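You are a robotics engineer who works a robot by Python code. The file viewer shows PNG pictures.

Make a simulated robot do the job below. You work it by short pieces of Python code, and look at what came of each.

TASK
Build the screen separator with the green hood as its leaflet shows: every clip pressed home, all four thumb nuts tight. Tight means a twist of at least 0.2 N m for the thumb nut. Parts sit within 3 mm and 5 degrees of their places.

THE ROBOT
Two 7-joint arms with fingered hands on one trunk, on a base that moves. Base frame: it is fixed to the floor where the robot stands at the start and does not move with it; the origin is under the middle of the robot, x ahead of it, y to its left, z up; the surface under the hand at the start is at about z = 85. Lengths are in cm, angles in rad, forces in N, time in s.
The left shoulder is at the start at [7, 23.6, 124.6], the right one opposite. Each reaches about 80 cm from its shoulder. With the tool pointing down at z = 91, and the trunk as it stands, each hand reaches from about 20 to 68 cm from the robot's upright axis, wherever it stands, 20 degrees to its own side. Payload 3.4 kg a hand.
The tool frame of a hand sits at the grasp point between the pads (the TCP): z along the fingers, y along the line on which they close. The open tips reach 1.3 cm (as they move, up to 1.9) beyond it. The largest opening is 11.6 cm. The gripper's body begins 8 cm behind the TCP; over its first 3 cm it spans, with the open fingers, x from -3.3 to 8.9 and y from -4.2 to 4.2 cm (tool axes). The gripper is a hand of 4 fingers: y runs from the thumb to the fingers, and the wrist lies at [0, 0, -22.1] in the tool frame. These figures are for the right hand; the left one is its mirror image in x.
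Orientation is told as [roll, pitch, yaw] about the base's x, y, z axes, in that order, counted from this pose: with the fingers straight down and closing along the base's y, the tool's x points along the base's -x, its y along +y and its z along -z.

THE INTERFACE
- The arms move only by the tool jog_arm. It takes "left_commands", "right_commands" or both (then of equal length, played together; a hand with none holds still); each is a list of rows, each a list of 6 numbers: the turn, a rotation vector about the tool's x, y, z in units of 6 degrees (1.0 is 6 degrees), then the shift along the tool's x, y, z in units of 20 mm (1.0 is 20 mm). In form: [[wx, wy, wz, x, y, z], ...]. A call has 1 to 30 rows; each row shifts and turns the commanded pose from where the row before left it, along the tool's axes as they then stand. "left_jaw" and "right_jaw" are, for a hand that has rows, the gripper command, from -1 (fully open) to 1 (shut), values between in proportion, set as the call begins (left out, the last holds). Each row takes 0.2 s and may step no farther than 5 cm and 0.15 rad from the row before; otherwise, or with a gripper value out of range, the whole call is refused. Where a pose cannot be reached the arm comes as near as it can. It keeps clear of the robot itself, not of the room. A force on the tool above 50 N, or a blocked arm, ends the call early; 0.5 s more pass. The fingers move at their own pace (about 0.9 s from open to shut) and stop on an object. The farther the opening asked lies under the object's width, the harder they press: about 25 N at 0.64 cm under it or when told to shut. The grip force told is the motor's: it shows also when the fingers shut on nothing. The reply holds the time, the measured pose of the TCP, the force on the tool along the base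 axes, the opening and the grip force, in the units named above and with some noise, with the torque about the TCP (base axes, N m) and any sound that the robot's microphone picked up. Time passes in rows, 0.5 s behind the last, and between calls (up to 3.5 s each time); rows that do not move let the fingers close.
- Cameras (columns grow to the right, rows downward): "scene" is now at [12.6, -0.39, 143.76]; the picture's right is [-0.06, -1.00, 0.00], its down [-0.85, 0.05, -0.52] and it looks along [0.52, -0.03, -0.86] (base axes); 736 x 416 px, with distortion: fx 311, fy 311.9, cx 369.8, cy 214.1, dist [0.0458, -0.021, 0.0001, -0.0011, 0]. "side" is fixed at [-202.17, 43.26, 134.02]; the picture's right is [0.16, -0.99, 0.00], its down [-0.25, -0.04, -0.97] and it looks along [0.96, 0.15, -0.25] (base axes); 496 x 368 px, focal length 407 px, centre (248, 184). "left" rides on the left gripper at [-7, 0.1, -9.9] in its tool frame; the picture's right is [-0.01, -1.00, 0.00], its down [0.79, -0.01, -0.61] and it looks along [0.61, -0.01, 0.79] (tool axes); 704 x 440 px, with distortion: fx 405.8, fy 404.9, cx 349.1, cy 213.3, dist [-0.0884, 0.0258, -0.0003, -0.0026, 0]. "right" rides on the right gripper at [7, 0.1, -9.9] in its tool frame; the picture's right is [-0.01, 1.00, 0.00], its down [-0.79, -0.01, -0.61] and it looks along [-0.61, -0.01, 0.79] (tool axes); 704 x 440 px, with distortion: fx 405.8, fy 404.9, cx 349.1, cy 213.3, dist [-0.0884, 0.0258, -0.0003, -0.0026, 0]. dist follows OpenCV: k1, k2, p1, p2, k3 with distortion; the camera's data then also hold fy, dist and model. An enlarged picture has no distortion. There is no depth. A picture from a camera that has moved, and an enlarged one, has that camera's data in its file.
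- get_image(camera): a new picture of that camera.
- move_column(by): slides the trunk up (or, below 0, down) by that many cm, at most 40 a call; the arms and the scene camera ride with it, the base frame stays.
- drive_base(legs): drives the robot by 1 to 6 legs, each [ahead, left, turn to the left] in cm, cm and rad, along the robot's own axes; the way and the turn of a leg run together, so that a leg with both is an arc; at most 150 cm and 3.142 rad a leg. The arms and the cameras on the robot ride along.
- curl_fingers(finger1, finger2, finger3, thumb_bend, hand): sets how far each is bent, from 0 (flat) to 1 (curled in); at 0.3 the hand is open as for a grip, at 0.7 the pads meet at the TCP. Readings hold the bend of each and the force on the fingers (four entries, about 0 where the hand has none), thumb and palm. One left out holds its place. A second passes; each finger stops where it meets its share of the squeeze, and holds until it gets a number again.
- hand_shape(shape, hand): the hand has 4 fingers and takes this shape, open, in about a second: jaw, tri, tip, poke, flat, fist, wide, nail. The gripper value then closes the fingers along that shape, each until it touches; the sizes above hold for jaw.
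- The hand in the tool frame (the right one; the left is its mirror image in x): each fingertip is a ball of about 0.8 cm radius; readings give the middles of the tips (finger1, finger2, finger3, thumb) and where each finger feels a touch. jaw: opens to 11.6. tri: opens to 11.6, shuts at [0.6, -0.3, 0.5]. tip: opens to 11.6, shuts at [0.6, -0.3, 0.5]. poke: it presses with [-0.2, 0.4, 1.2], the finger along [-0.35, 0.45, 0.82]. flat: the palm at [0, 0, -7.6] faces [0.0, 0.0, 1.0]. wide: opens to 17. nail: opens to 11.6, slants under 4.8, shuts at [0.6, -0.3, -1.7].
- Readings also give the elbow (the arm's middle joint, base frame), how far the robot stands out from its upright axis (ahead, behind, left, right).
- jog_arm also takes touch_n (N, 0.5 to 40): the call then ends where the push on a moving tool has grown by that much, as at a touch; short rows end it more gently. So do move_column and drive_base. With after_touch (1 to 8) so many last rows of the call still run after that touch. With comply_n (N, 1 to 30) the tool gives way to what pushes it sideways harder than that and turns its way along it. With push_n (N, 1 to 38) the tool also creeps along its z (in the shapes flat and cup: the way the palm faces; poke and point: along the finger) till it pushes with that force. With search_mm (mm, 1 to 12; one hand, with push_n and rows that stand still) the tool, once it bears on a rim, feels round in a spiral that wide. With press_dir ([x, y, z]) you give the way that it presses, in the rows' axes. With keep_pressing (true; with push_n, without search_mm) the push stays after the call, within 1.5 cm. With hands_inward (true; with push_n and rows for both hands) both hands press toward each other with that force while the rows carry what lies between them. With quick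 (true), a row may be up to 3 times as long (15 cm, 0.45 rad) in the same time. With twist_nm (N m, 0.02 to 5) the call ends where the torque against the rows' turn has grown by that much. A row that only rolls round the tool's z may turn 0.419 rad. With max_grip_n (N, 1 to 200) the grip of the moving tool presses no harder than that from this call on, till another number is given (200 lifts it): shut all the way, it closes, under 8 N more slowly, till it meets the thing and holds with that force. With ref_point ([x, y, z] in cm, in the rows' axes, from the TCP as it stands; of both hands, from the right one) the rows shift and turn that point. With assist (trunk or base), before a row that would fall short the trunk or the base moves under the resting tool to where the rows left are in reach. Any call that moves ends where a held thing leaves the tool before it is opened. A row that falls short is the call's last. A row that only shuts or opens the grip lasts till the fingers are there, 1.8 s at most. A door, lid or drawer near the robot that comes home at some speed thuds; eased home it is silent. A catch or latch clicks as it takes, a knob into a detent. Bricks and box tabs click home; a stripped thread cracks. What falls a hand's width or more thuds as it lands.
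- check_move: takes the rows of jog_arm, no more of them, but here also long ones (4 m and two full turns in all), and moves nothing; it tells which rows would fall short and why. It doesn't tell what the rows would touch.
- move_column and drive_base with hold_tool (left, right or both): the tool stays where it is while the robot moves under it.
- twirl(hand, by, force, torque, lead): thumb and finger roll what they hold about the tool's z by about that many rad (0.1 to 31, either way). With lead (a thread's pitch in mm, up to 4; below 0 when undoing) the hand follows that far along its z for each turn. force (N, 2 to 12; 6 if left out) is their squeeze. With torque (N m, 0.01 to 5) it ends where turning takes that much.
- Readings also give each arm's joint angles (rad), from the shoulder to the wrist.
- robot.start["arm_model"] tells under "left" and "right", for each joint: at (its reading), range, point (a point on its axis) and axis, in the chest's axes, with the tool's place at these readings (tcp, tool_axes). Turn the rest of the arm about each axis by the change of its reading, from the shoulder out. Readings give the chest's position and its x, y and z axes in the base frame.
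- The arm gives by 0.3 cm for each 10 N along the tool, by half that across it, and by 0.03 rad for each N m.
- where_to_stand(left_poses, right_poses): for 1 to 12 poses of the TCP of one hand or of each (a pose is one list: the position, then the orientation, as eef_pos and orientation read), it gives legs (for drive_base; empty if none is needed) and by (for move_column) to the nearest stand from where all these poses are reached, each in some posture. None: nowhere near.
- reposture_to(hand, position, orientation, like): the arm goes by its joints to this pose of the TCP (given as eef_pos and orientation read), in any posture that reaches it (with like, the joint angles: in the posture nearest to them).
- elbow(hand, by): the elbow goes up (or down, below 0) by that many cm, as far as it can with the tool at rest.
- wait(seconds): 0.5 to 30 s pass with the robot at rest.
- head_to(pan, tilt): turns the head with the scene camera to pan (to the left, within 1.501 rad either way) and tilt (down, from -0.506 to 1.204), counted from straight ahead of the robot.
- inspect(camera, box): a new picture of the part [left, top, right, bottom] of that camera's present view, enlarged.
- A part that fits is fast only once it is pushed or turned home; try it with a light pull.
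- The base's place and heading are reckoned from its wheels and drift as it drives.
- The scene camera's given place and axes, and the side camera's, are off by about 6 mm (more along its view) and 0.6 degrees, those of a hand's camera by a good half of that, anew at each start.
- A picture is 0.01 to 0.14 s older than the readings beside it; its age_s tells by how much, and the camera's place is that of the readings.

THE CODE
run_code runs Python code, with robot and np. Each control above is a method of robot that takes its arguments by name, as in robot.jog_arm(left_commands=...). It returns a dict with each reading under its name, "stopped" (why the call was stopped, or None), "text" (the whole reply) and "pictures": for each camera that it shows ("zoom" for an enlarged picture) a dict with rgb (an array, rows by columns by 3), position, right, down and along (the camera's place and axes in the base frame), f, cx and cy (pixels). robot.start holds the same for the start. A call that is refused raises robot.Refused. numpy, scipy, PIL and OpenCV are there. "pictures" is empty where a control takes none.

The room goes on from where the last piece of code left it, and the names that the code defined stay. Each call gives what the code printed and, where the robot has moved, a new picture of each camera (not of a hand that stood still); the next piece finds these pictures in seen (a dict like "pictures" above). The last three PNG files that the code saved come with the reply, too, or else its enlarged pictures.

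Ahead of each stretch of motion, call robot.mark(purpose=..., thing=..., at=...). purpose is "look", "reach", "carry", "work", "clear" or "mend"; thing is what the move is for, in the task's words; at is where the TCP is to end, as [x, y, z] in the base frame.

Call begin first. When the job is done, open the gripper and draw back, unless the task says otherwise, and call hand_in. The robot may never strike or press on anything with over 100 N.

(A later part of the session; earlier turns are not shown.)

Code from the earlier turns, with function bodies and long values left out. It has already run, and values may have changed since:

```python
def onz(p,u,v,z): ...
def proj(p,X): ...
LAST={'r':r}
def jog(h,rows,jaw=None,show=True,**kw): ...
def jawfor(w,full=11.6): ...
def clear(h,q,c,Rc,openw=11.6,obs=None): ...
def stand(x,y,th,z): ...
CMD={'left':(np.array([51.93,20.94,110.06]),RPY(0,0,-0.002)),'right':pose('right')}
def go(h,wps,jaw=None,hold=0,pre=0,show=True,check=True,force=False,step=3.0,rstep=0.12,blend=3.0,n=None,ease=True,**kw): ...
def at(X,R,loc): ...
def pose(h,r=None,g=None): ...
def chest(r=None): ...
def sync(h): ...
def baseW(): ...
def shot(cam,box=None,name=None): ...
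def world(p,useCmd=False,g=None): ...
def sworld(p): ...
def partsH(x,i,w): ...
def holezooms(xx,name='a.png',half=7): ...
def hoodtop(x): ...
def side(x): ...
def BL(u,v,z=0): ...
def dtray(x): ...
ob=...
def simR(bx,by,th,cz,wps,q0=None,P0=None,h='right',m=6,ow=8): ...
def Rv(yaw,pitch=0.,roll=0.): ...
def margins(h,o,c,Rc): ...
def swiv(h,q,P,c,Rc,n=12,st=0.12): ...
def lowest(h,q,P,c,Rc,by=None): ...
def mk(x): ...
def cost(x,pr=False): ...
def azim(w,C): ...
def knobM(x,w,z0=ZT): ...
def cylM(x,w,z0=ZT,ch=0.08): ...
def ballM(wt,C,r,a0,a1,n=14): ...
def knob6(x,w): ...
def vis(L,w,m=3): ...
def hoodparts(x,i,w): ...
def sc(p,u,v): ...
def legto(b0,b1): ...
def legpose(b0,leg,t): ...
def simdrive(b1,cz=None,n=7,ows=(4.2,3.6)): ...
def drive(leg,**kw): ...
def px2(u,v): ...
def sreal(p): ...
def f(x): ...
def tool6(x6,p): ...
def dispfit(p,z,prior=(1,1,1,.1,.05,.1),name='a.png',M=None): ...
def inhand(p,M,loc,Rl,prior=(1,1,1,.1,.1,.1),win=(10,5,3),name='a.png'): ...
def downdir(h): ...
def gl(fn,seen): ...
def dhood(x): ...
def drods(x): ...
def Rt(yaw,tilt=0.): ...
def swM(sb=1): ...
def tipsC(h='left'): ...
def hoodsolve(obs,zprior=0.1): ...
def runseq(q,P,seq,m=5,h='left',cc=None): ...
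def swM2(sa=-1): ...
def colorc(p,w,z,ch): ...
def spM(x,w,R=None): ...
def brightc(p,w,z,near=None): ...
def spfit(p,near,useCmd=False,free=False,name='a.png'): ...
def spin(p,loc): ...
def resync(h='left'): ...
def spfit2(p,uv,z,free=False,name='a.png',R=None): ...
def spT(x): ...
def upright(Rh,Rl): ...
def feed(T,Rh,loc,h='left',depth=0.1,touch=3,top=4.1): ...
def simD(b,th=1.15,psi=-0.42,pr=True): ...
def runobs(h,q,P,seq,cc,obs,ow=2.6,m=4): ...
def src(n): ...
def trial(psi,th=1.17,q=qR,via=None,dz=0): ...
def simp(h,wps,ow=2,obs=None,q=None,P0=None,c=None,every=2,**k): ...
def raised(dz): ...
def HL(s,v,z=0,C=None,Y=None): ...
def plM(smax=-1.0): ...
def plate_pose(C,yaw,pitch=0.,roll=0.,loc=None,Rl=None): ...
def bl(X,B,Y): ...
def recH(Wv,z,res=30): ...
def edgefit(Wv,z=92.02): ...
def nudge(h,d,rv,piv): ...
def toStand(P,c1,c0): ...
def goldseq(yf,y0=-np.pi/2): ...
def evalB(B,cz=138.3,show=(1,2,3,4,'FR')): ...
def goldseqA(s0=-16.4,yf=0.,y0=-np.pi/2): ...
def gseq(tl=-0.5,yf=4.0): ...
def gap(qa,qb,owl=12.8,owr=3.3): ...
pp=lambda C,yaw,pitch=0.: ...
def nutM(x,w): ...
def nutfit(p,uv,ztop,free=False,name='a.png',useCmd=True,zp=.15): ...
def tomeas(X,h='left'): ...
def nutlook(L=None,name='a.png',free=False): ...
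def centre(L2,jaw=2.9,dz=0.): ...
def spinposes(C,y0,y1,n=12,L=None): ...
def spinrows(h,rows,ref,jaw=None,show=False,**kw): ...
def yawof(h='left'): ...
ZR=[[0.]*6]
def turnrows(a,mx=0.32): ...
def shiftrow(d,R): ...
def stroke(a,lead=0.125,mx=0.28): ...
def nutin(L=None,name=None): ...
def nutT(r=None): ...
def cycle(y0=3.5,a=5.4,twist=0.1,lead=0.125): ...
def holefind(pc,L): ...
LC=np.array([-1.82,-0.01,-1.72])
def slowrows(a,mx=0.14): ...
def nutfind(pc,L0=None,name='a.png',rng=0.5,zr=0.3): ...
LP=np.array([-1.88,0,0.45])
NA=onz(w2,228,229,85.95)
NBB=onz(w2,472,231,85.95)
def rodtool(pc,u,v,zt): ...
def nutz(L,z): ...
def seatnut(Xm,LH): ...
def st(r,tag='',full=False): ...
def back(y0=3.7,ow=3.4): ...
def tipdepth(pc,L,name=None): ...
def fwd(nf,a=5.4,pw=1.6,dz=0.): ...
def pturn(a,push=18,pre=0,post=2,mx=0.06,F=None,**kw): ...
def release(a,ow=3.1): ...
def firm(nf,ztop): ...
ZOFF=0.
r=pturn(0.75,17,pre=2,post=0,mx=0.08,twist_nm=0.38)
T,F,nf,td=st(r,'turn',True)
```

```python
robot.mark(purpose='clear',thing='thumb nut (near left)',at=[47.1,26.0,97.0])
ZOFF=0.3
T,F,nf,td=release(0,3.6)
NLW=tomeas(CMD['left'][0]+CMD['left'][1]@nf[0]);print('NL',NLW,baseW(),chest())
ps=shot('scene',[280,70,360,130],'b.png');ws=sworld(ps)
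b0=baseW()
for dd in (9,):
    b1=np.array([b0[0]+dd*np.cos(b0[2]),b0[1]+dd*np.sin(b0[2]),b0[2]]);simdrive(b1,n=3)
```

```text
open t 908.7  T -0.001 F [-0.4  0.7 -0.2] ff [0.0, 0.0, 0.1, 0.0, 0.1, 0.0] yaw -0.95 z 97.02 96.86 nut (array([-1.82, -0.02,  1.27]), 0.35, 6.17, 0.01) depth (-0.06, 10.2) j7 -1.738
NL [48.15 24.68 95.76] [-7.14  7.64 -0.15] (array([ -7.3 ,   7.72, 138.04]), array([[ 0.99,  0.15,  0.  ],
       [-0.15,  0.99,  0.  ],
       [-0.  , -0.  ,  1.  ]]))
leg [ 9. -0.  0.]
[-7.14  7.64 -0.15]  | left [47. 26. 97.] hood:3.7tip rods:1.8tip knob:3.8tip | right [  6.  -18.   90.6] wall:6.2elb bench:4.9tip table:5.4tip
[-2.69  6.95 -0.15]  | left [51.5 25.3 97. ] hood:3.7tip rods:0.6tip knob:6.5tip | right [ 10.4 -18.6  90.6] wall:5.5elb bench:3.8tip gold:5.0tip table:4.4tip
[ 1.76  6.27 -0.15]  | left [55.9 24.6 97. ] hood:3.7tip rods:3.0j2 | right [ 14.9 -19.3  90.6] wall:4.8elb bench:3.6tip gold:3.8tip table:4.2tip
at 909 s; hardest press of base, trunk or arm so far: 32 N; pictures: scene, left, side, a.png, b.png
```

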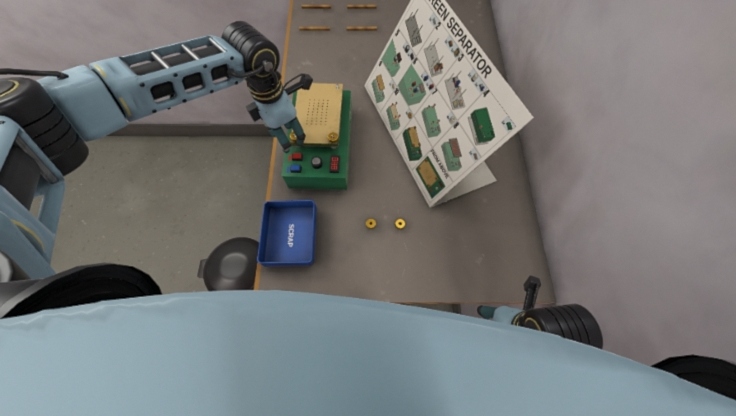

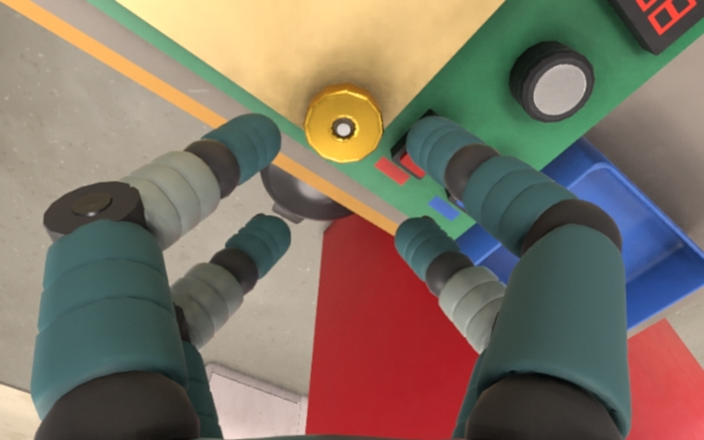

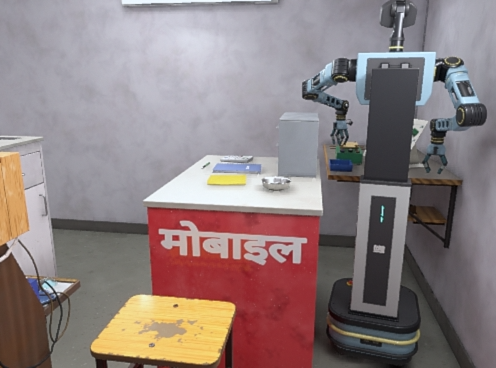

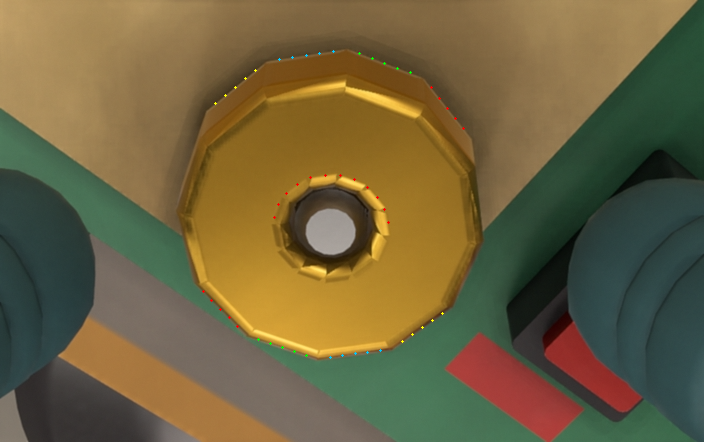

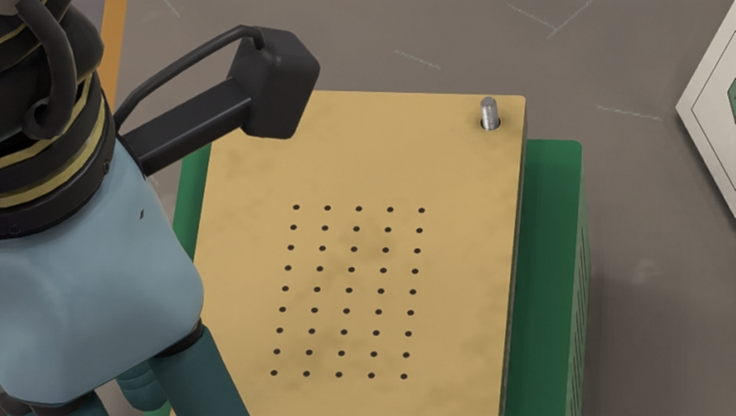

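```python
FRW=onz(ws,488,101,95.87);print('FR',FRW);FLW=FRW+(NLW-np.array([47.72,15.8,95.76]));FLW[2]=95.87;print(FLW)
ob2={k:v for k,v in ob.items() if k not in('gold','nutA','bench')}
p0,Rc0=CMD['left']
print('to A from here')
wA=[(p0+[0,0,2.5],Rc0),at([38,14,98],Rt(-0.6),LP),at(NA+[0,0,6],Rt(-0.3),LP),at(NA+[0,0,1.8],Rt(-0.3),LP)]
q,P=simp('left',wA,ow=3.6,obs=ob2,every=3)
c1=stand(*b1,138.1);c0=chest()
def ride(P,c0,c1): 
    Q=c1[1]@c0[1].T;return (c1[0]+Q@(P[0]-c0[0]),Q@P[1])
print('lift');q,P=simp('left',[at(NA+[2,0,10],Rt(0),LP)],ow=2,obs=ob2,every=9,q=q,P0=P)
P=ride(P,c0,c1);print(P[0])
print('to FL');q,P=simp('left',[at([48,14,100],Rt(0.8),LP),at(FLW+[0,0,3],Rt(2.7),LP)],ow=2,obs=ob2,every=5,q=q,P0=P,c=c1)
for y in (3.6,1,-1.8): q,P=simp('left',[at(FLW,Rt(y),LP)],ow=3.3,obs=ob2,every=50,q=q,P0=P,c=c1)
print('to B');q,P=simp('left',[(P[0]+[0,0,3],P[1]),at([40,6,98],Rt(-0.8),LP),at(NBB+[0,0,6],Rt(-0.5),LP),at(NBB,Rt(-0.5),LP)],ow=3.6,obs=ob2,every=2,q=q,P0=P,c=c1)
print('to FR');q,P=simp('left',[at(NBB+[0,0,6],Rt(-0.5),LP),at([44,8,100],Rt(0.8),LP),at(FRW+[0,0,3],Rt(2.7),LP)],ow=2,obs=ob2,every=4,q=q,P0=P,c=c1)
for y in (3.6,1,-1.8): q,P=simp('left',[at(FRW,Rt(y),LP)],ow=3.3,obs=ob2,every=50,q=q,P0=P,c=c1)
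```

```text
FR [63.32 15.2  95.87]
[63.75 24.08 95.87]
to A from here
0 [47.1 26.  98.3] [ 1.1   0.8  -1.43  1.41 -1.86  1.31 -1.74] el [ 24.  45. 129.] [23.2 12.7 37.7] lim 0.69 rods:2.1tip
3 [42.1 20.9 98.9] [ 1.08  0.8  -1.45  1.64 -1.93  1.36 -1.34] el [ 24.  44. 128.] [21.3 12.6 37.5] lim 0.65 rods:3.7tip knob:4.1tip
6 [36.4 15.1 98.1] [ 1.02  0.71 -1.48  1.78 -2.03  1.4  -0.92] el [ 24.  42. 127.] [18.5 11.6 36.7] lim 0.61 knob:4.3tip
9 [31.1 10.1 94.5] [ 0.93  0.56 -1.53  1.79 -2.17  1.4  -0.55] el [ 24.  39. 123.] [15.1  9.8 34.8] lim 0.61 
12 [28.3  7.5 89.2] [ 0.83  0.44 -1.58  1.66 -2.28  1.33 -0.41] el [ 23.  36. 120.] [13.2  8.  32.4] lim 0.58 table:2.9tip
13 [28.3  7.5 88.2] [ 0.81  0.43 -1.59  1.63 -2.29  1.3  -0.41] el [ 23.  36. 120.] [13.1  7.8 32.1] lim 0.57 table:1.9tip
lift
0 [28.6  7.4 89.4] [ 0.82  0.44 -1.57  1.66 -2.28  1.34 -0.37] el [ 23.  36. 120.] [13.3  7.9 32.4] lim 0.58 table:3.1tip
4 [30.2  7.  96.4] [ 0.89  0.47 -1.45  1.78 -2.2   1.51 -0.12] el [ 24.  37. 122.] [14.2  8.6 33.7] lim 0.5 
[39.36  5.41 96.38]
to FL
0 [40.   6.  96.7] [ 0.88  0.49 -1.43  1.79 -2.2   1.51 -0.08] el [ 33.  36. 122.] [14.5  8.8 33.9] lim 0.49 
5 [45.4 11.4 99.7] [ 0.87  0.62 -1.25  1.78 -2.13  1.57  0.31] el [ 33.  39. 124.] [17.  10.4 35. ] lim 0.44 rods:3.3tip
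10 [ 51.2  15.2 100.2] [ 0.87  0.63 -1.13  1.61 -2.12  1.57  0.69] el [ 33.  39. 124.] [18.9 10.6 35.2] lim 0.44 rods:3.0tip
15 [57.1 18.5 99.8] [ 0.89  0.57 -1.03  1.34 -2.14  1.56  1.05] el [ 34.  38. 124.] [20.6 10.1 35.2] lim 0.45 
20 [63.  21.9 99.5] [ 0.98  0.44 -0.95  0.95 -2.19  1.51  1.39] el [ 35.  35. 125.] [22.5  9.1 35.3] lim 0.5 rods:2.5tip
23 [65.4 23.3 99.3] [ 1.05  0.35 -0.92  0.7  -2.21  1.46  1.5 ] el [ 37.  32. 126.] [23.4  8.5 35.5] lim 0.54 rods:2.3tip
0 [65.4 23.4 99.1] [ 1.05  0.35 -0.92  0.69 -2.22  1.46  1.56] el [ 37.  32. 126.] [23.3  8.4 35.5] lim 0.55 rods:2.4tip
8 [65.4 24.9 96.3] [ 1.02  0.31 -0.84  0.57 -2.29  1.39  2.31] el [ 36.  31. 126.] [23.1  8.  35. ] lim 0.53 hood:3.0tip rods:0.8tip
0 [65.4 24.9 96.3] [ 1.02  0.31 -0.85  0.58 -2.28  1.39  2.25] el [ 36.  31. 126.] [23.1  8.  35. ] lim 0.54 hood:3.0tip rods:0.7tip
23 [62.7 22.5 96.3] [ 1.    0.45 -1.09  0.88 -2.09  1.39 -0.07] el [ 36.  35. 125.] [22.5  9.1 35.4] lim 0.61 hood:3.0tip rods:1.0tip
0 [62.8 22.6 96.3] [ 1.    0.45 -1.1   0.88 -2.08  1.39 -0.14] el [ 36.  35. 125.] [22.6  9.1 35.5] lim 0.62 hood:3.0tip rods:1.1tip
24 [64.2 25.9 96.3] [ 1.1   0.48 -1.29  0.76 -1.9   1.31 -2.96] el [ 36.  35. 127.] [23.9  9.7 36.4] lim 0.04 hood:3.0tip rods:1.2tip
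to B
0 [64.2 25.9 97.9] [ 1.12  0.52 -1.28  0.82 -1.9   1.34 -2.93] el [ 36.  36. 128.] [24.2 10.1 36.7] lim 0.07 rods:1.8tip
2 [60.6 23.3 99.2] [ 1.08  0.63 -1.28  1.15 -1.92  1.4  -2.59] el [ 35.  39. 128.] [23.3 11.1 37. ] lim 0.41 rods:2.2tip
4 [55.9 19.9 99. ] [ 1.02  0.69 -1.29  1.41 -1.97  1.42 -2.2 ] el [ 34.  40. 127.] [21.7 11.5 36.8] lim 0.59 
6 [51.2 16.5 98.9] [ 0.97  0.7  -1.3   1.6  -2.03  1.45 -1.84] el [ 33.  41. 126.] [20.  11.5 36.4] lim 0.55 rods:1.8tip
8 [46.5 13.  98.7] [ 0.92  0.67 -1.31  1.75 -2.1   1.5  -1.49] el [ 33.  40. 125.] [18.  11.  35.7] lim 0.51 rods:1.6tip
10 [41.8  9.6 98.6] [ 0.86  0.6  -1.33  1.86 -2.17  1.55 -1.15] el [ 33.  39. 123.] [15.5 10.1 34.6] lim 0.46 
12 [37.2  6.4 97.5] [ 0.79  0.51 -1.37  1.91 -2.26  1.59 -0.86] el [ 32.  36. 121.] [12.7  8.8 33. ] lim 0.42 
14 [32.8  3.6 95. ] [ 0.71  0.41 -1.42  1.89 -2.38  1.59 -0.64] el [ 31.  34. 119.] [10.5  7.1 30.6] lim 0.41 
16 [29.   1.2 92. ] [ 0.63  0.31 -1.48  1.82 -2.49  1.57 -0.47] el [ 29.  32. 116.] [ 8.7  5.4 28. ] lim 0.37 
18 [28.3  0.8 87.4] [ 0.58  0.27 -1.53  1.68 -2.55  1.45 -0.48] el [ 27.  31. 115.] [ 8.6  4.5 26.5] lim 0.31 table:1.1tip
19 [28.3  0.8 86.4] [ 0.57  0.26 -1.53  1.64 -2.56  1.43 -0.48] el [ 27.  31. 115.] [ 8.7  4.4 26.2] lim 0.3 table:0.1tip
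to FR
0 [28.3  0.8 88. ] [ 0.58  0.28 -1.52  1.7  -2.54  1.47 -0.47] el [ 28.  31. 116.] [ 8.6  4.6 26.6] lim 0.32 table:1.7tip
4 [31.5  2.1 94.2] [ 0.61  0.34 -1.37  1.85 -2.48  1.64 -0.25] el [ 29.  32. 116.] [ 9.1  5.7 28.2] lim 0.37 
8 [36.6  4.2 97.1] [ 0.59  0.38 -1.18  1.85 -2.45  1.72  0.05] el [ 29.  34. 117.] [10.4  6.4 28.8] lim 0.29 
12 [41.8  6.3 99.9] [ 0.6   0.37 -1.    1.8  -2.43  1.8   0.35] el [ 29.  34. 117.] [11.9  6.6 29.3] lim 0.21 
16 [ 47.2   8.2 100.2] [ 0.61  0.34 -0.86  1.65 -2.46  1.8   0.62] el [ 30.  33. 118.] [13.4  6.2 29.4] lim 0.2 
20 [52.6 10.1 99.9] [ 0.66  0.27 -0.74  1.43 -2.52  1.78  0.89] el [ 31.  31. 118.] [15.1  5.7 29.7] lim 0.23 rods:4.2tip
24 [58.1 12.  99.7] [ 0.76  0.19 -0.63  1.15 -2.59  1.71  1.17] el [ 33.  29. 120.] [17.4  5.4 30.7] lim 0.27 
28 [63.5 13.9 99.4] [ 0.94  0.08 -0.54  0.72 -2.66  1.57  1.44] el [ 35.  26. 124.] [20.6  5.5 32.6] lim 0.2 rods:2.6tip
30 [65.  14.4 99.3] [ 1.04  0.03 -0.52  0.51 -2.68  1.49  1.5 ] el [ 37.  24. 126.] [21.7  5.6 33.4] lim 0.18 rods:2.4tip
0 [65.  14.5 99.1] [ 1.04  0.03 -0.52  0.51 -2.68  1.49  1.56] el [ 37.  24. 126.] [21.7  5.6 33.4] lim 0.18 rods:2.5tip
8 [65.  16.  96.3] [ 1.06  0.   -0.43  0.35 -2.76  1.38  2.32] el [ 37.  24. 127.] [21.8  5.5 33.4] lim 0.1 hood:3.0tip rods:0.7tip
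0 [64.9 16.  96.3] [ 1.05  0.01 -0.44  0.37 -2.75  1.39  2.27] el [ 37.  24. 127.] [21.7  5.5 33.4] lim 0.11 hood:3.0tip rods:0.7tip
23 [62.3 13.6 96.3] [ 0.93  0.14 -0.74  0.73 -2.49  1.48 -0.06] el [ 35.  27. 123.] [20.2  5.7 32.6] lim 0.37 hood:3.0tip rods:0.7tip
0 [62.3 13.7 96.3] [ 0.93  0.14 -0.75  0.73 -2.48  1.48 -0.13] el [ 35.  27. 123.] [20.2  5.8 32.6] lim 0.38 hood:3.0tip rods:0.8tip
24 [63.7 17.  96.3] [ 1.04  0.24 -1.03  0.66 -2.19  1.39 -2.88] el [ 37.  29. 126.] [21.8  7.1 34.4] lim 0.12 hood:3.0tip rods:0.8tip
at 909 s; hardest press of base, trunk or arm so far: 32 N; pictures: none, as the robot has not moved
```

```python
b1=np.array([5.4,7.3,b0[2]]);leg=simdrive(b1,n=2)
c1=stand(*b1,138.1)
import io,contextlib
def quiet(*a,**k):
    with contextlib.redirect_stdout(io.StringIO()): return simp(*a,**k)
q,P=quiet('left',wA,ow=3.6,obs=ob2,every=3)
q,P=quiet('left',[at(NA+[0,0,9],Rt(0),LP)],ow=2,obs=ob2,every=9,q=q,P0=P)
P=ride(P,c0,c1);print(P[0],clear('left',q,*c1,2,ob2))
print('to FL');q,P=simp('left',[at([47,9,99.5],Rt(0.4),LP),at(FLW+[0,0,3],Rt(2.7),LP)],ow=2,obs=ob2,every=10,q=q,P0=P,c=c1)
for y in (3.6,-1.8): q,P=simp('left',[at(FLW,Rt(y),LP)],ow=3.3,obs=ob2,every=80,q=q,P0=P,c=c1)
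print('to B');q,P=simp('left',[(P[0]+[0,0,3],P[1]),at([40,6,98],Rt(-0.8),LP),at(NBB+[0,0,6],Rt(-0.5),LP),at(NBB,Rt(-0.5),LP)],ow=3.6,obs=ob2,every=4,q=q,P0=P,c=c1)
print('to FR');q,P=simp('left',[at(NBB+[0,0,6],Rt(-0.5),LP),at([44,8,100],Rt(0.8),LP),at(FRW+[0,0,3],Rt(2.7),LP)],ow=2,obs=ob2,every=6,q=q,P0=P,c=c1)
for y in (3.6,-1.8): q,P=simp('left',[at(FRW,Rt(y),LP)],ow=3.3,obs=ob2,every=80,q=q,P0=P,c=c1)
```

```text
leg [12.44  1.57  0.  ]
[-7.14  7.64 -0.15]  | left [47. 26. 97.] hood:3.7tip rods:1.8tip knob:3.8tip | right [  6.  -18.   90.6] wall:6.2elb bench:4.9tip table:5.4tip
[ 5.4   7.3  -0.15]  | left [59.6 25.6 97. ] hood:3.7tip rods:1.5tip | right [ 18.5 -18.3  90.6] wall:5.9elb bench:3.6tip gold:3.6tip table:4.2tip
[41.    6.44 95.38] {'wall': (34.4, 'wrist'), 'leaf': (11.0, 'j2'), 'hood': (3.8, 'tip'), 'rods': (6.4, 'knuckle'), 'tray': (11.9, 'j2'), 'box': (21.9, 'upper'), 'counter': (32.1, 'elbow'), 'knob': (7.8, 'j2'), 'table': (9.1, 'tip')}
to FL
0 [41.7  6.7 96.1] [ 0.86  0.48 -1.45  1.83 -2.23  1.52 -0.03] el [ 37.  37. 122.] [13.7  8.7 33.4] lim 0.49 hood:4.0tip
10 [52.8 13.9 99.7] [ 0.83  0.59 -1.13  1.65 -2.17  1.59  0.76] el [ 36.  39. 123.] [17.6 10.  34.5] lim 0.41 rods:3.6tip
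20 [63.3 21.6 99.4] [ 0.87  0.51 -0.91  1.19 -2.22  1.57  1.51] el [ 37.  38. 123.] [21.   9.5 34.7] lim 0.44 rods:2.3tip
23 [65.4 23.3 99.3] [ 0.91  0.47 -0.88  1.05 -2.24  1.55  1.66] el [ 38.  37. 124.] [21.9  9.2 34.9] lim 0.46 rods:2.3tip
0 [65.4 23.4 99.1] [ 0.9   0.47 -0.87  1.04 -2.25  1.55  1.72] el [ 38.  37. 124.] [21.8  9.2 34.8] lim 0.46 rods:2.4tip
8 [65.4 24.9 96.3] [ 0.83  0.43 -0.76  0.98 -2.35  1.51  2.47] el [ 37.  36. 122.] [21.2  8.6 33.8] lim 0.5 hood:3.0tip rods:0.8tip
0 [65.3 25.  96.3] [ 0.82  0.43 -0.75  0.98 -2.35  1.51  2.53] el [ 37.  36. 122.] [21.2  8.6 33.7] lim 0.47 hood:3.0tip rods:0.8tip
8 [64.2 25.9 96.3] [ 0.73  0.44 -0.61  1.08 -2.45  1.57  3.33] el [ 36.  37. 121.] [20.3  8.4 32.7] lim -0.33 hood:3.0tip rods:1.2tip
to B
0 [64.2 25.9 97.9] [ 0.73  0.45 -0.6   1.13 -2.44  1.62  3.34] el [ 36.  37. 121.] [20.4  8.6 32.9] lim -0.34 rods:1.8tip
4 [55.9 19.9 99. ] [ 0.5   0.44 -0.57  1.58 -2.51  1.78  3.92] el [ 31.  38. 117.] [15.6  7.8 29.4] lim -0.91 
8 [46.5 13.  98.7] [ 0.29  0.32 -0.62  1.87 -2.7   1.9   4.47] el [ 26.  35. 113.] [ 9.8  5.4 23.8] lim -1.47 rods:1.6tip
12 [37.2  6.4 97.5] [ 0.1   0.14 -0.77  1.98 -2.95  1.95  4.94] el [ 21.  31. 111.] [ 5.1  2.5 16.7] lim -1.94 
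16 [29.   1.2 92. ] [-0.08  0.03 -0.94  1.85 -3.19  1.78  5.28] el [ 15.  28. 111.] [ 5.   0.5 10.6] lim -2.28 
19 [28.3  0.8 86.4] [-0.09  0.03 -0.95  1.67 -3.2   1.6   5.31] el [ 15.  28. 111.] [ 6.9  0.4 10.2] lim -2.31 table:0.1tip
to FR
0 [28.3  0.8 88. ] [-0.09  0.03 -0.95  1.72 -3.2   1.65  5.31] el [ 15.  28. 111.] [ 6.5  0.4 10.2] lim -2.31 table:1.7tip
6 [34.1  3.1 95.6] [-0.09 -0.07 -0.74  1.91 -3.27  1.89  5.58] el [ 15.  26. 111.] [ 4.1 -1.   9. ] lim -2.58 
12 [41.8  6.3 99.9] [ 0.   -0.25 -0.46  1.9  -3.39  2.    5.95] el [ 17.  21. 112.] [ 3.3 -3.5 10. ] lim -2.94 
18 [ 49.9   9.1 100.1] [ 0.2  -0.39 -0.15  1.68 -3.51  1.93  6.38] el [ 22.  18. 114.] [ 5.9 -5.2 14.5] lim -3.38 rods:4.1tip
24 [58.1 12.  99.7] [ 0.49 -0.43  0.15  1.35 -3.6   1.8   6.93] el [ 28.  16. 117.] [11.4 -2.6 21.1] lim -3.92 
30 [65.  14.4 99.3] [ 0.8  -0.34  0.37  0.93 -3.64  1.64  7.49] el [ 35.  18. 122.] [17.2  1.3 27.5] lim -4.49 rods:2.4tip
0 [65.  14.5 99.1] [ 0.8  -0.35  0.39  0.92 -3.65  1.63  7.55] el [ 35.  18. 122.] [17.2  1.3 27.5] lim -4.55 rods:2.5tip
8 [65.  16.  96.3] [ 0.81 -0.36  0.54  0.87 -3.76  1.54  8.33] el [ 35.  18. 122.] [17.2  1.3 27.5] lim -5.32 hood:3.0tip rods:0.7tip
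0 [64.9 16.1 96.3] [ 0.81 -0.37  0.55  0.88 -3.77  1.54  8.38] el [ 35.  18. 122.] [17.1  1.2 27.4] lim -5.38 hood:3.0tip rods:0.7tip
8 [63.7 17.  96.3] [ 0.78 -0.45  0.66  1.   -3.88  1.54  9.11] el [ 33.  16. 122.] [16.1  0.4 26.2] lim -6.11 hood:3.0tip rods:0.8tip
at 909 s; hardest press of base, trunk or arm so far: 32 N; pictures: none, as the robot has not moved
```

```python
q,P=quiet('left',wA,ow=3.6,obs=ob2,every=3)
q,P=quiet('left',[at(NA+[0,0,9],Rt(0),LP)],ow=2,obs=ob2,every=9,q=q,P0=P)
P=ride(P,c0,c1)
q,P=quiet('left',[at([47,9,99.5],Rt(0.4),LP),at(FLW+[0,0,3],Rt(2.7),LP)],ow=2,obs=ob2,every=10,q=q,P0=P,c=c1)
for y in (3.6,1,-1.8): q,P=quiet('left',[at(FLW,Rt(y),LP)],ow=3.3,obs=ob2,every=80,q=q,P0=P,c=c1)
print('to B');q,P=simp('left',[(P[0]+[0,0,3],P[1]),at([40,6,98],Rt(-0.8),LP),at(NBB+[0,0,6],Rt(-0.5),LP),at(NBB,Rt(-0.5),LP)],ow=3.6,obs=ob2,every=4,q=q,P0=P,c=c1)
print('to FR');q,P=simp('left',[at(NBB+[0,0,6],Rt(-0.5),LP),at([44,8,100],Rt(0.8),LP),at(FRW+[0,0,3],Rt(2.7),LP)],ow=2,obs=ob2,every=6,q=q,P0=P,c=c1)
for y in (3.6,1,-1.8): q,P=simp('left',[at(FRW,Rt(y),LP)],ow=3.3,obs=ob2,every=80,q=q,P0=P,c=c1)
```

```text
to B
0 [64.2 25.9 97.9] [ 1.08  0.66 -1.33  1.13 -1.89  1.35 -2.76] el [ 39.  41. 128.] [23.6 11.4 37.1] lim 0.25 rods:1.8tip
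4 [55.9 19.9 99. ] [ 1.01  0.75 -1.34  1.58 -1.98  1.42 -2.08] el [ 37.  43. 127.] [21.  12.1 37. ] lim 0.59 
8 [46.5 13.  98.7] [ 0.91  0.68 -1.37  1.87 -2.12  1.5  -1.37] el [ 36.  42. 124.] [16.5 11.2 35.7] lim 0.51 rods:1.6tip
12 [37.2  6.4 97.5] [ 0.78  0.49 -1.43  1.98 -2.3   1.61 -0.75] el [ 35.  37. 120.] [10.8  8.4 32.5] lim 0.4 
16 [29.   1.2 92. ] [ 0.61  0.27 -1.55  1.85 -2.53  1.59 -0.38] el [ 32.  32. 116.] [ 7.6  4.6 27. ] lim 0.33 
19 [28.3  0.8 86.4] [ 0.55  0.23 -1.6   1.67 -2.59  1.44 -0.39] el [ 30.  31. 115.] [ 7.8  3.7 25.2] lim 0.27 table:0.1tip
to FR
0 [28.3  0.8 88. ] [ 0.56  0.24 -1.59  1.72 -2.58  1.49 -0.37] el [ 31.  31. 115.] [ 7.6  3.9 25.6] lim 0.28 table:1.7tip
6 [34.1  3.1 95.6] [ 0.57  0.34 -1.33  1.91 -2.5   1.7  -0.01] el [ 32.  33. 116.] [ 8.4  5.6 27.6] lim 0.3 
12 [41.8  6.3 99.9] [ 0.55  0.37 -1.04  1.9  -2.46  1.83  0.44] el [ 32.  35. 116.] [10.3  6.2 28.3] lim 0.18 
18 [ 49.9   9.1 100.1] [ 0.56  0.31 -0.82  1.68 -2.51  1.83  0.84] el [ 32.  33. 117.] [12.5  5.7 28.3] lim 0.17 rods:4.1tip
24 [58.1 12.  99.7] [ 0.65  0.21 -0.63  1.35 -2.62  1.78  1.25] el [ 34.  31. 118.] [15.3  5.  29.1] lim 0.23 
30 [65.  14.4 99.3] [ 0.83  0.1  -0.5   0.93 -2.71  1.66  1.61] el [ 37.  27. 121.] [18.9  5.  31.2] lim 0.15 rods:2.4tip
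0 [65.  14.5 99.1] [ 0.82  0.1  -0.49  0.92 -2.73  1.65  1.67] el [ 37.  27. 121.] [18.8  4.9 31.1] lim 0.14 rods:2.5tip
8 [65.  16.  96.3] [ 0.77  0.05 -0.34  0.87 -2.87  1.6   2.41] el [ 36.  27. 120.] [18.2  4.2 30. ] lim -0.01 hood:3.0tip rods:0.7tip
0 [64.9 16.  96.3] [ 0.77  0.05 -0.36  0.88 -2.86  1.6   2.35] el [ 36.  27. 120.] [18.2  4.2 30.1] lim 0.0 hood:3.0tip rods:0.7tip
23 [62.3 13.6 96.3] [ 0.81  0.24 -0.8   1.04 -2.46  1.56  0.08] el [ 37.  31. 121.] [18.3  6.1 31.7] lim 0.41 hood:3.0tip rods:0.7tip
0 [62.3 13.7 96.3] [ 0.82  0.24 -0.81  1.03 -2.45  1.56  0.02] el [ 37.  31. 121.] [18.4  6.2 31.8] lim 0.42 hood:3.0tip rods:0.8tip
24 [63.7 17.  96.3] [ 0.99  0.4  -1.15  1.   -2.11  1.42 -2.68] el [ 39.  34. 125.] [20.9  8.4 34.8] lim 0.32 hood:3.0tip rods:0.8tip
at 909 s; hardest press of base, trunk or arm so far: 32 N; pictures: none, as the robot has not moved
```

```python
def pick(N,wps,name):
    robot.mark(purpose='reach',thing=name,at=[float(v) for v in wps[-1][0]-[0,0,1.8]])
    r=go('left',wps,hold=1,jaw=jawfor(3.6),show=False)
    P_,R_=CMD['left'];nf=nutfind(shot('left',[265,45,419,175]),L0=R_.T@(N-P_),rng=0.8);print(r['time'],r['stopped'],r['left_joint angles'],nf);return nf
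def down(nf):
    P_,R_=CMD['left'];zt=LAST['r']['left_eef_pos'][2]-86.05;d=nutz(nf[0],zt)-np.array([-1.86,0,0.4]);print('d',d);assert np.abs(d[:2]).max()<1
    rows=shiftrow(R_@np.array([d[0]/2,d[1]/2,(d[2]-0.4)/2]),R_)*2+[[0,0,0,0,0,0.07]]*6
    r=jog('left',rows,None,False,touch_n=3);sync('left');LC[:]=[-1.86,0,0.45]
    return st(r,'down')
nf=pick(NA,wA,'thumb nut (third)')
assert nf[2]>5
T,F,nf,td=down(nf)
```

```text
911.9 None [0.805, 0.438, -1.583, 1.641, -2.304, 1.311, -0.408] (array([-1.86,  0.  ,  2.28]), 0.36, 6.1, 0.45)
d [-0.06 -0.    1.74]
down t 914.4 stopped in row 8 (left hand): the force on the tool changed by as much as was asked; the c T 0.035 F [ 0.6 -0.5  0.6] ff [1.0, 0.1, 0.2, 0.1, 0.0, 0.0] yaw -0.3 z 86.38 86.18 nut (array([-1.73,  0.08,  0.47]), 0.32, 6.16, 0.45) depth (0.64, 3.0) j7 -0.424
at 914 s; hardest press of base, trunk or arm so far: 32 N; pictures: scene, left, side, a.png
```

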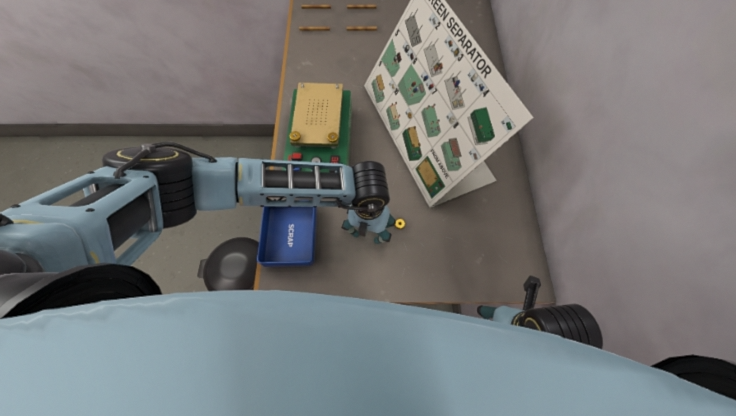

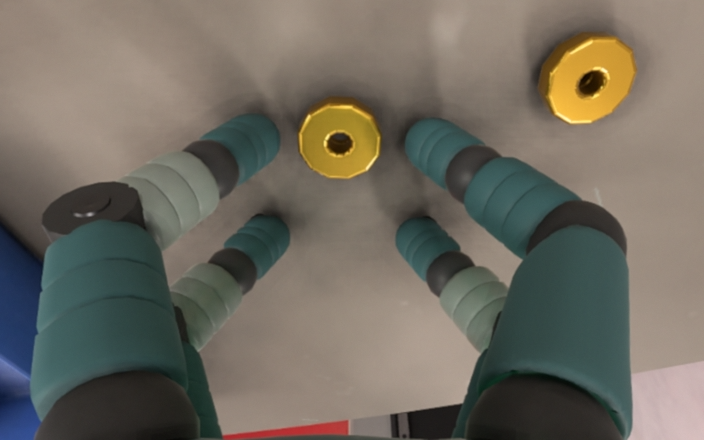

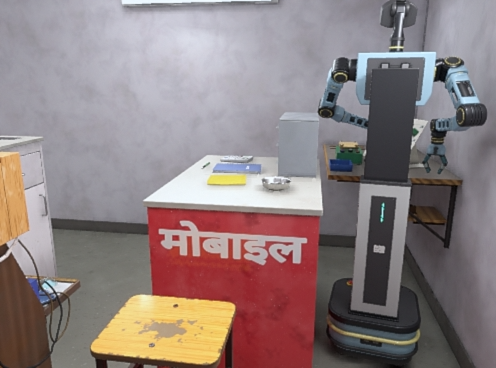

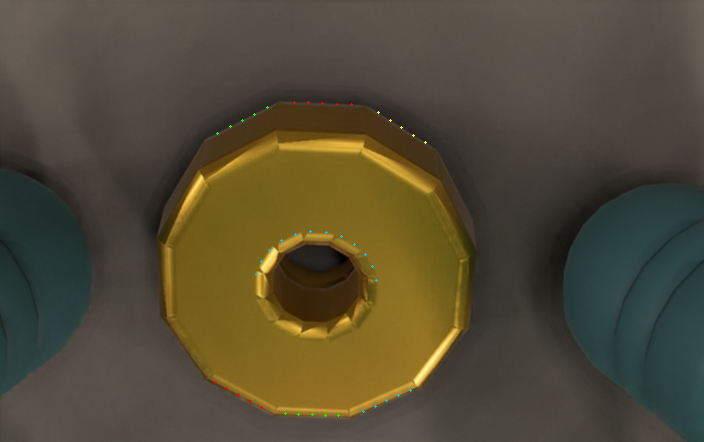

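```python
robot.mark(purpose='carry',thing='thumb nut (third) to the far-left rod',at=[65.4,23.3,98.3])
def grab():
    r=spinrows('left',ZR*4,LC,jaw=jawfor(1.6),max_grip_n=10)
    T,F,nf,td=st(r,'pinch');assert min(r['left_finger forces'][0],r['left_finger forces'][4])>3
    return nf
nf=grab();LH=nutz(nf[0],0.38)
P_,R_=CMD['left'];r=go('left',[(P_+[0,0,2],R_),at(NA+[0,0,10],Rt(-0.1),LH)],show=False,step=2.2)
T,F,nf,td=st(r,'lift')
```

```text
pinch t 916.1  T -0.017 F [0.  0.4 1.1] ff [7.9, 0.0, 0.0, 0.1, 7.0, 0.1] yaw -0.3 z 86.39 86.18 nut (array([-1.77,  0.1 ,  0.43]), 0.34, 6.21, 0.41) depth (0.65, 3.2) j7 -0.424
lift t 918.2  T -0.002 F [0.2 0.1 0.5] ff [3.9, 0.1, 0.0, 0.0, 3.9, 0.0] yaw -0.1 z 96.48 96.33 nut (array([-1.79,  0.08,  0.44]), 0.23, 6.09, 0.08) depth (0.65, 4.7) j7 -0.152
at 918 s; hardest press of base, trunk or arm so far: 32 N; pictures: scene, left, side, a.png
```

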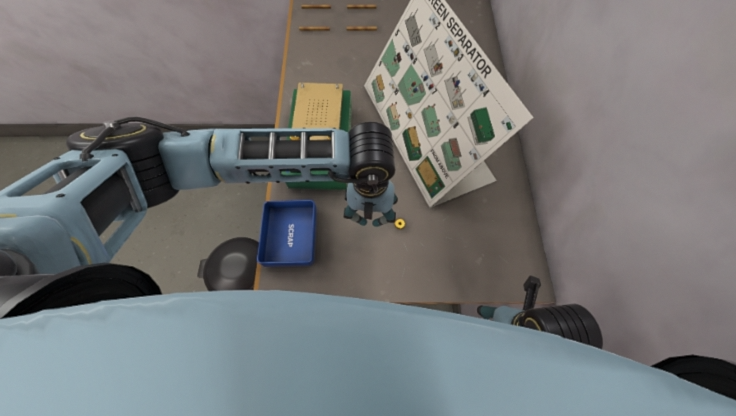

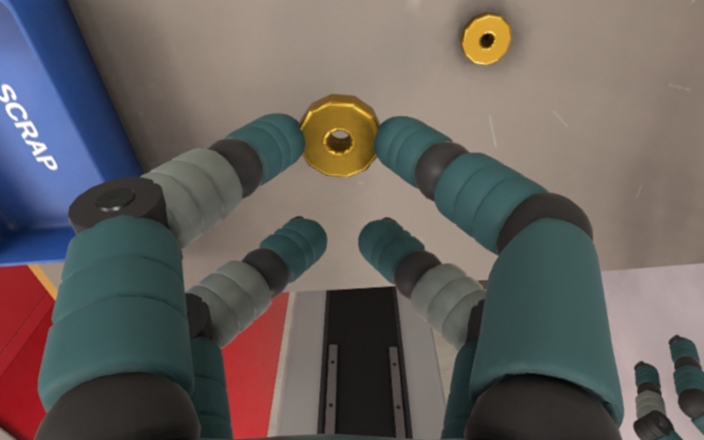

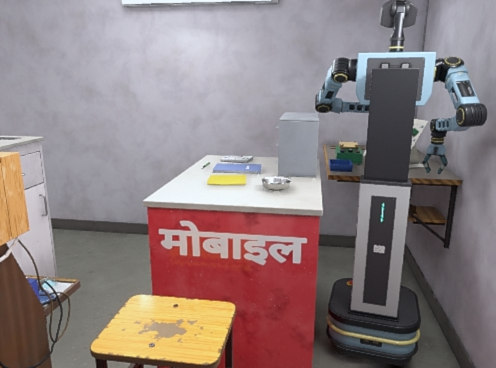

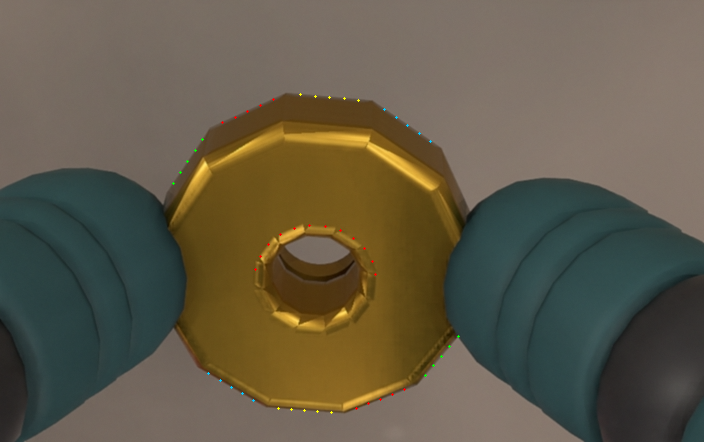

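```python
r=drive([float(leg[0]),float(leg[1]),0.0])
T,F,nf,td=st(r,'after')
ps=shot('scene',[265,95,365,205],'b.png');ws=sworld(ps)
print(proj(ws,[FLW,FRW,NLW,[47.72,15.8,95.8]]))
```

```text
t 920.5 stopped: None | base [5.43, 7.76, -0.163] chest z 138.01
  left pos [41.22, 6.73, 96.49] ori [-0.001, -0.002, -0.107] F [-1.0, 0.4, -0.9] M [-0.02, 0.01, -0.01] open 1.63 grip 5.6
    q [0.876, 0.489, -1.475, 1.866, -2.224, 1.517, -0.154] elbow [37.1, 37.15, 121.94] ff [4.1, 0.0, 0.0, 0.0, 4.2, 0.1]
  right pos [18.73, -17.87, 90.68] ori [0.004, 0.051, 2.775] F [0.4, -0.4, 0.3] M [-0.01, -0.02, 0.02] open 3.27 grip 0.0
    q [-0.934, 0.267, -0.11, 2.381, 0.042, -1.381, 2.051] elbow [-11.98, -20.26, 119.76] ff [0.1, 0.1, 0.0, 0.0, 0.0, 0.0]
  >> left_touch: [[-1.87, 1.25, 0.42], -, -, [-1.78, -1.0, 0.44]]
  >> hardest press of base, trunk or arm so far: 32 N
  >> stops so far: 4
[ 5.14  7.32 -0.15] {'left': array([40.9 ,  6.66, 96.5 ]), 'right': array([ 18.67, -18.21,  90.62])}
after t 920.5  T -0.015 F [-1.   0.4 -0.9] ff [4.1, 0.0, 0.0, 0.0, 4.2, 0.1] yaw -0.1 z 96.49 96.5 nut (array([-1.74,  0.1 ,  0.57]), 0.66, 6.03, 0.09) depth (0.64, 4.5) j7 -0.154
[[295.71 113.68]
 [438.24 118.65]
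 [262.84 337.6 ]
 [417.42 343.14]]
at 920 s; hardest press of base, trunk or arm so far: 32 N; pictures: scene, right, left, side, a.png, b.png
```

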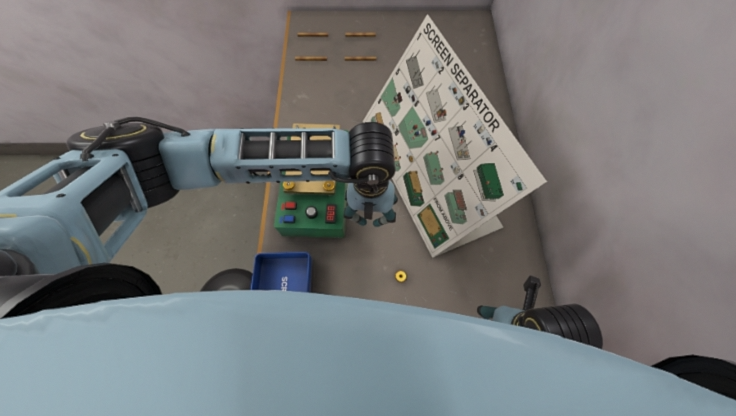

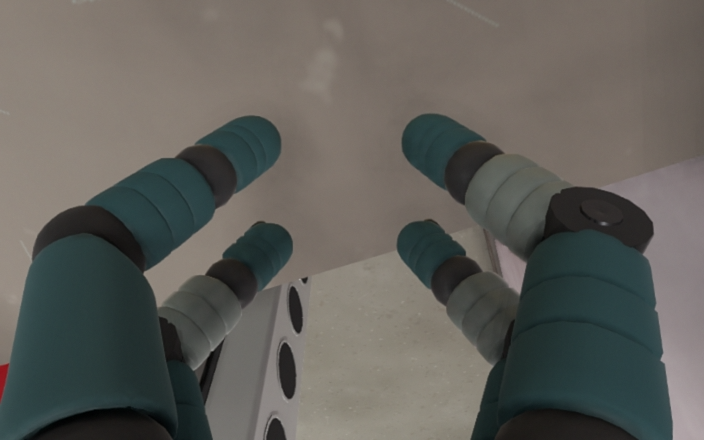

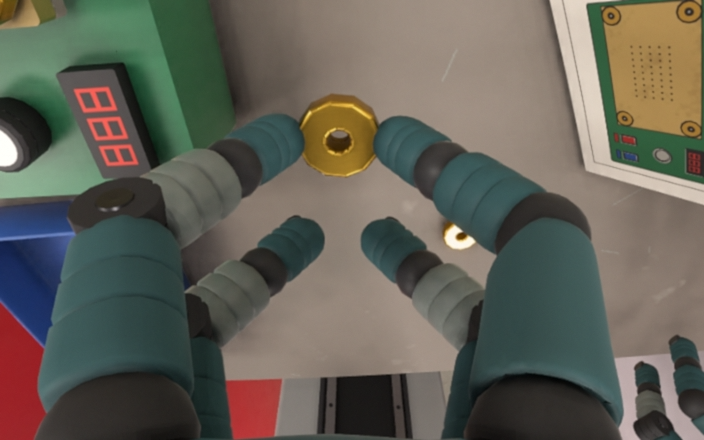

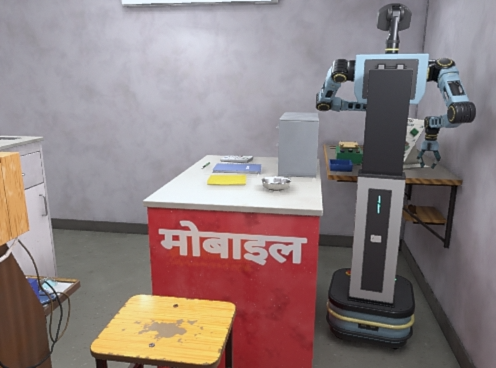

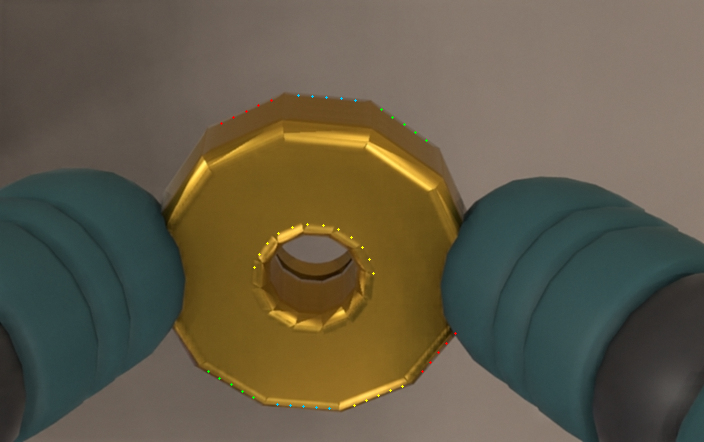

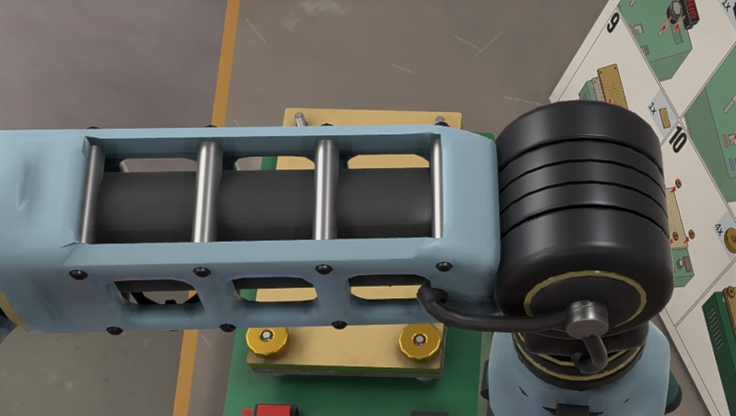

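```python
FLW=onz(ws,298,115,95.87);FRW=onz(ws,440,118,95.87);print(FLW,FRW)
Ya=2.7;Xv=FLW+[0,0,2.05]-1.1*np.array([np.cos(Ya),np.sin(Ya),0])
wps=[at([46,8.5,99.5],Rt(0.25),LH),at(Xv+[0,0,1.2],Rt(Ya-0.15),LH),at(Xv,Rt(Ya),LH)]
q,P=simp('left',wps,ow=2,obs=ob2,every=4,rstep=0.135)
r=go('left',wps,hold=1,rstep=0.135)
pc=shot('left',[268,40,432,180]);nf=nutfind(pc,L0=LH);print(nf)
w=world(pc,useCmd=True);print(proj(w,FLW))
```

```text
[63.65 23.92 95.87] [63.37 15.09 95.87]
0 [41.6  6.9 97.2] [ 0.88  0.5  -1.45  1.86 -2.2   1.53 -0.11] el [ 37.  37. 122.] [13.8  8.9 33.9] lim 0.48 
4 [46.5  9.5 99.8] [ 0.88  0.55 -1.29  1.81 -2.16  1.59  0.24] el [ 37.  38. 123.] [15.8  9.6 34.5] lim 0.41 rods:3.6tip
8 [51.5 12.7 99.8] [ 0.86  0.58 -1.18  1.68 -2.15  1.59  0.57] el [ 36.  39. 123.] [17.3 10.  34.6] lim 0.42 rods:3.3tip
12 [56.4 16.  99.7] [ 0.85  0.57 -1.08  1.51 -2.16  1.58  0.89] el [ 37.  39. 123.] [18.8  9.9 34.7] lim 0.43 
16 [61.3 19.3 99.6] [ 0.88  0.52 -0.98  1.28 -2.18  1.57  1.21] el [ 37.  38. 123.] [20.4  9.6 34.8] lim 0.44 rods:3.0tip
20 [65.9 22.4 99.2] [ 0.94  0.44 -0.91  0.99 -2.23  1.53  1.51] el [ 39.  36. 124.] [22.   8.9 35. ] lim 0.48 rods:2.3tip
22 [66.3 22.8 98.3] [ 0.94  0.42 -0.9   0.93 -2.24  1.5   1.62] el [ 39.  35. 124.] [22.   8.7 34.8] lim 0.5 rods:1.5tip
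t 926.0 stopped: None | base [5.43, 7.76, -0.163] chest z 138.1
  left pos [66.61, 22.77, 98.32] ori [0.002, 0.004, 2.693] F [0.0, 0.2, 0.1] M [-0.03, 0.0, 0.0] open 1.63 grip 2.3
    q [0.93, 0.449, -0.915, 0.988, -2.222, 1.506, 1.651] elbow [39.32, 36.28, 124.05] ff [4.9, 0.1, 0.1, 0.0, 4.9, 0.1]
  >> left_touch: [[-1.89, 1.21, 0.52], -, -, [-1.78, -1.05, 0.51]]
  >> left joints allow a turn about the tool's z of: [4.712, -1.396]
  >> hardest press of base, trunk or arm so far: 32 N
  >> stops so far: 4
    cmd [66.31 22.77 98.3 ] meas-cmd [-0.12  0.06  0.02] [-0.2  -0.16  0.07]
(array([-1.75,  0.1 ,  0.5 ]), 0.36, 5.93, 0.25)
[[321.29 133.09]]
at 926 s; hardest press of base, trunk or arm so far: 32 N; pictures: scene, left, side, a.png
```

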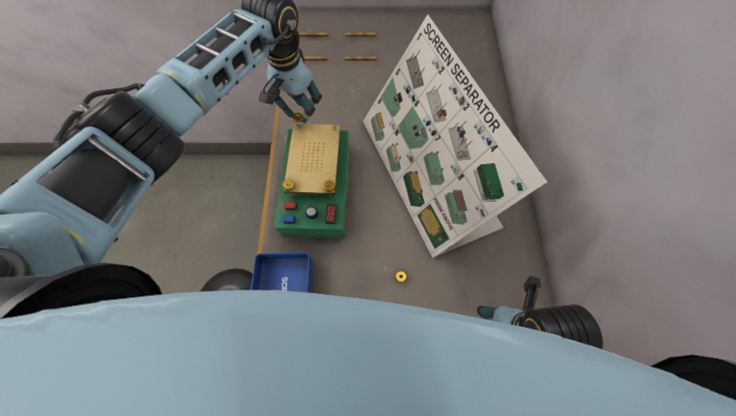

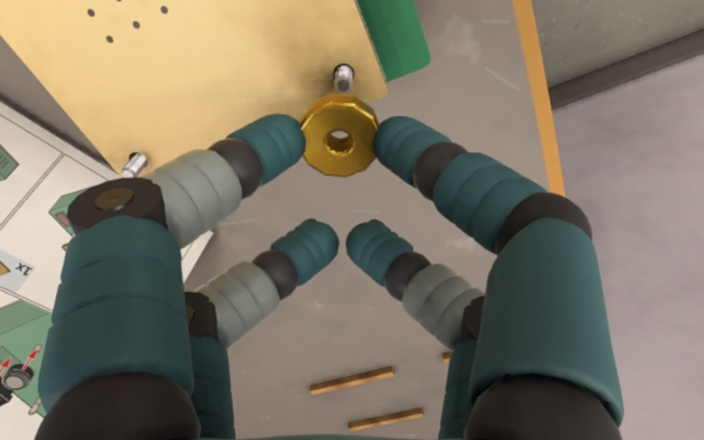

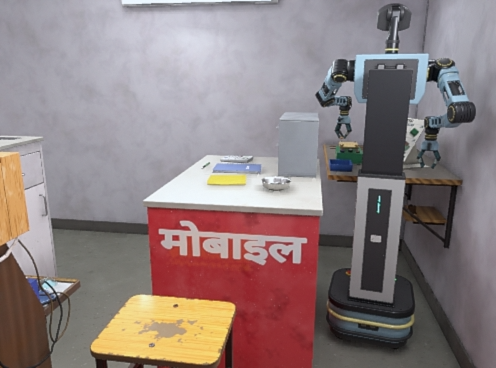

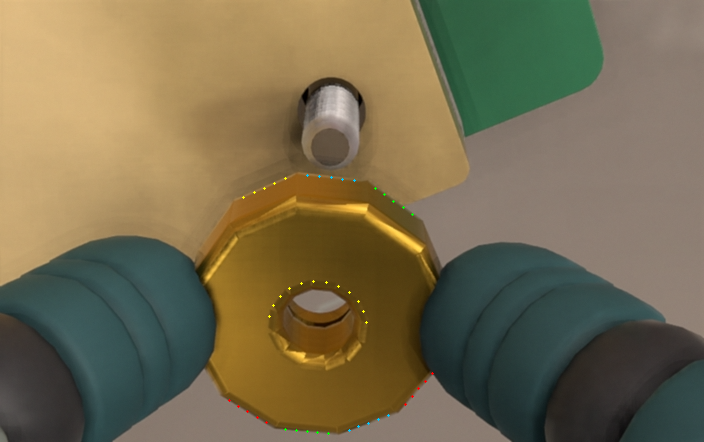

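```python
pm,Rm=pose('left');rt=rodtool(pc,330.5,146.5,pm[2]-95.85);Xm=pm+Rm@rt;LH=nutz(nf[0],0.42);print(rt,Xm,LH)
robot.mark(purpose='carry',thing='thumb nut onto the far-left rod',at=[float(v) for v in at(Xm+[0,0,0.4],CMD['left'][1],LH)[0]])
LC[:]=LH
r=seatnut(Xm,LH)
T,F,nf,td=st(r,'down',True);print(CMD['left'][0]-pose('left')[0])
```

```text
[-2.75  0.01  2.47] [63.71 23.99 95.84] [-1.8   0.1   0.42]
err [ 0.01 -0.02 -0.12]
nut top over rod tip [-0.09 -0.04  0.1 ]
down t 930.4  T -0.002 F [0.  0.5 1.7] ff [3.5, 0.0, 0.1, 0.0, 4.2, 0.1] yaw 2.7 z 96.37 96.29 nut (array([-1.73,  0.09,  0.27]), 0.75, 5.74, 0.24) depth (0.38, 8.2) j7 1.653
     tips [-1.88, 1.73, 0.45] [-1.77, -1.51, 0.51] touch [[-1.95, 1.34, 0.43], None, None, [-1.8, -1.09, 0.56]] pos [65.7, 23.22, 96.37] M [0.01, 0.05, -0.01]
[ 0.13  0.05 -0.08]
at 930 s; hardest press of base, trunk or arm so far: 32 N; pictures: scene, left, side, a.png
```

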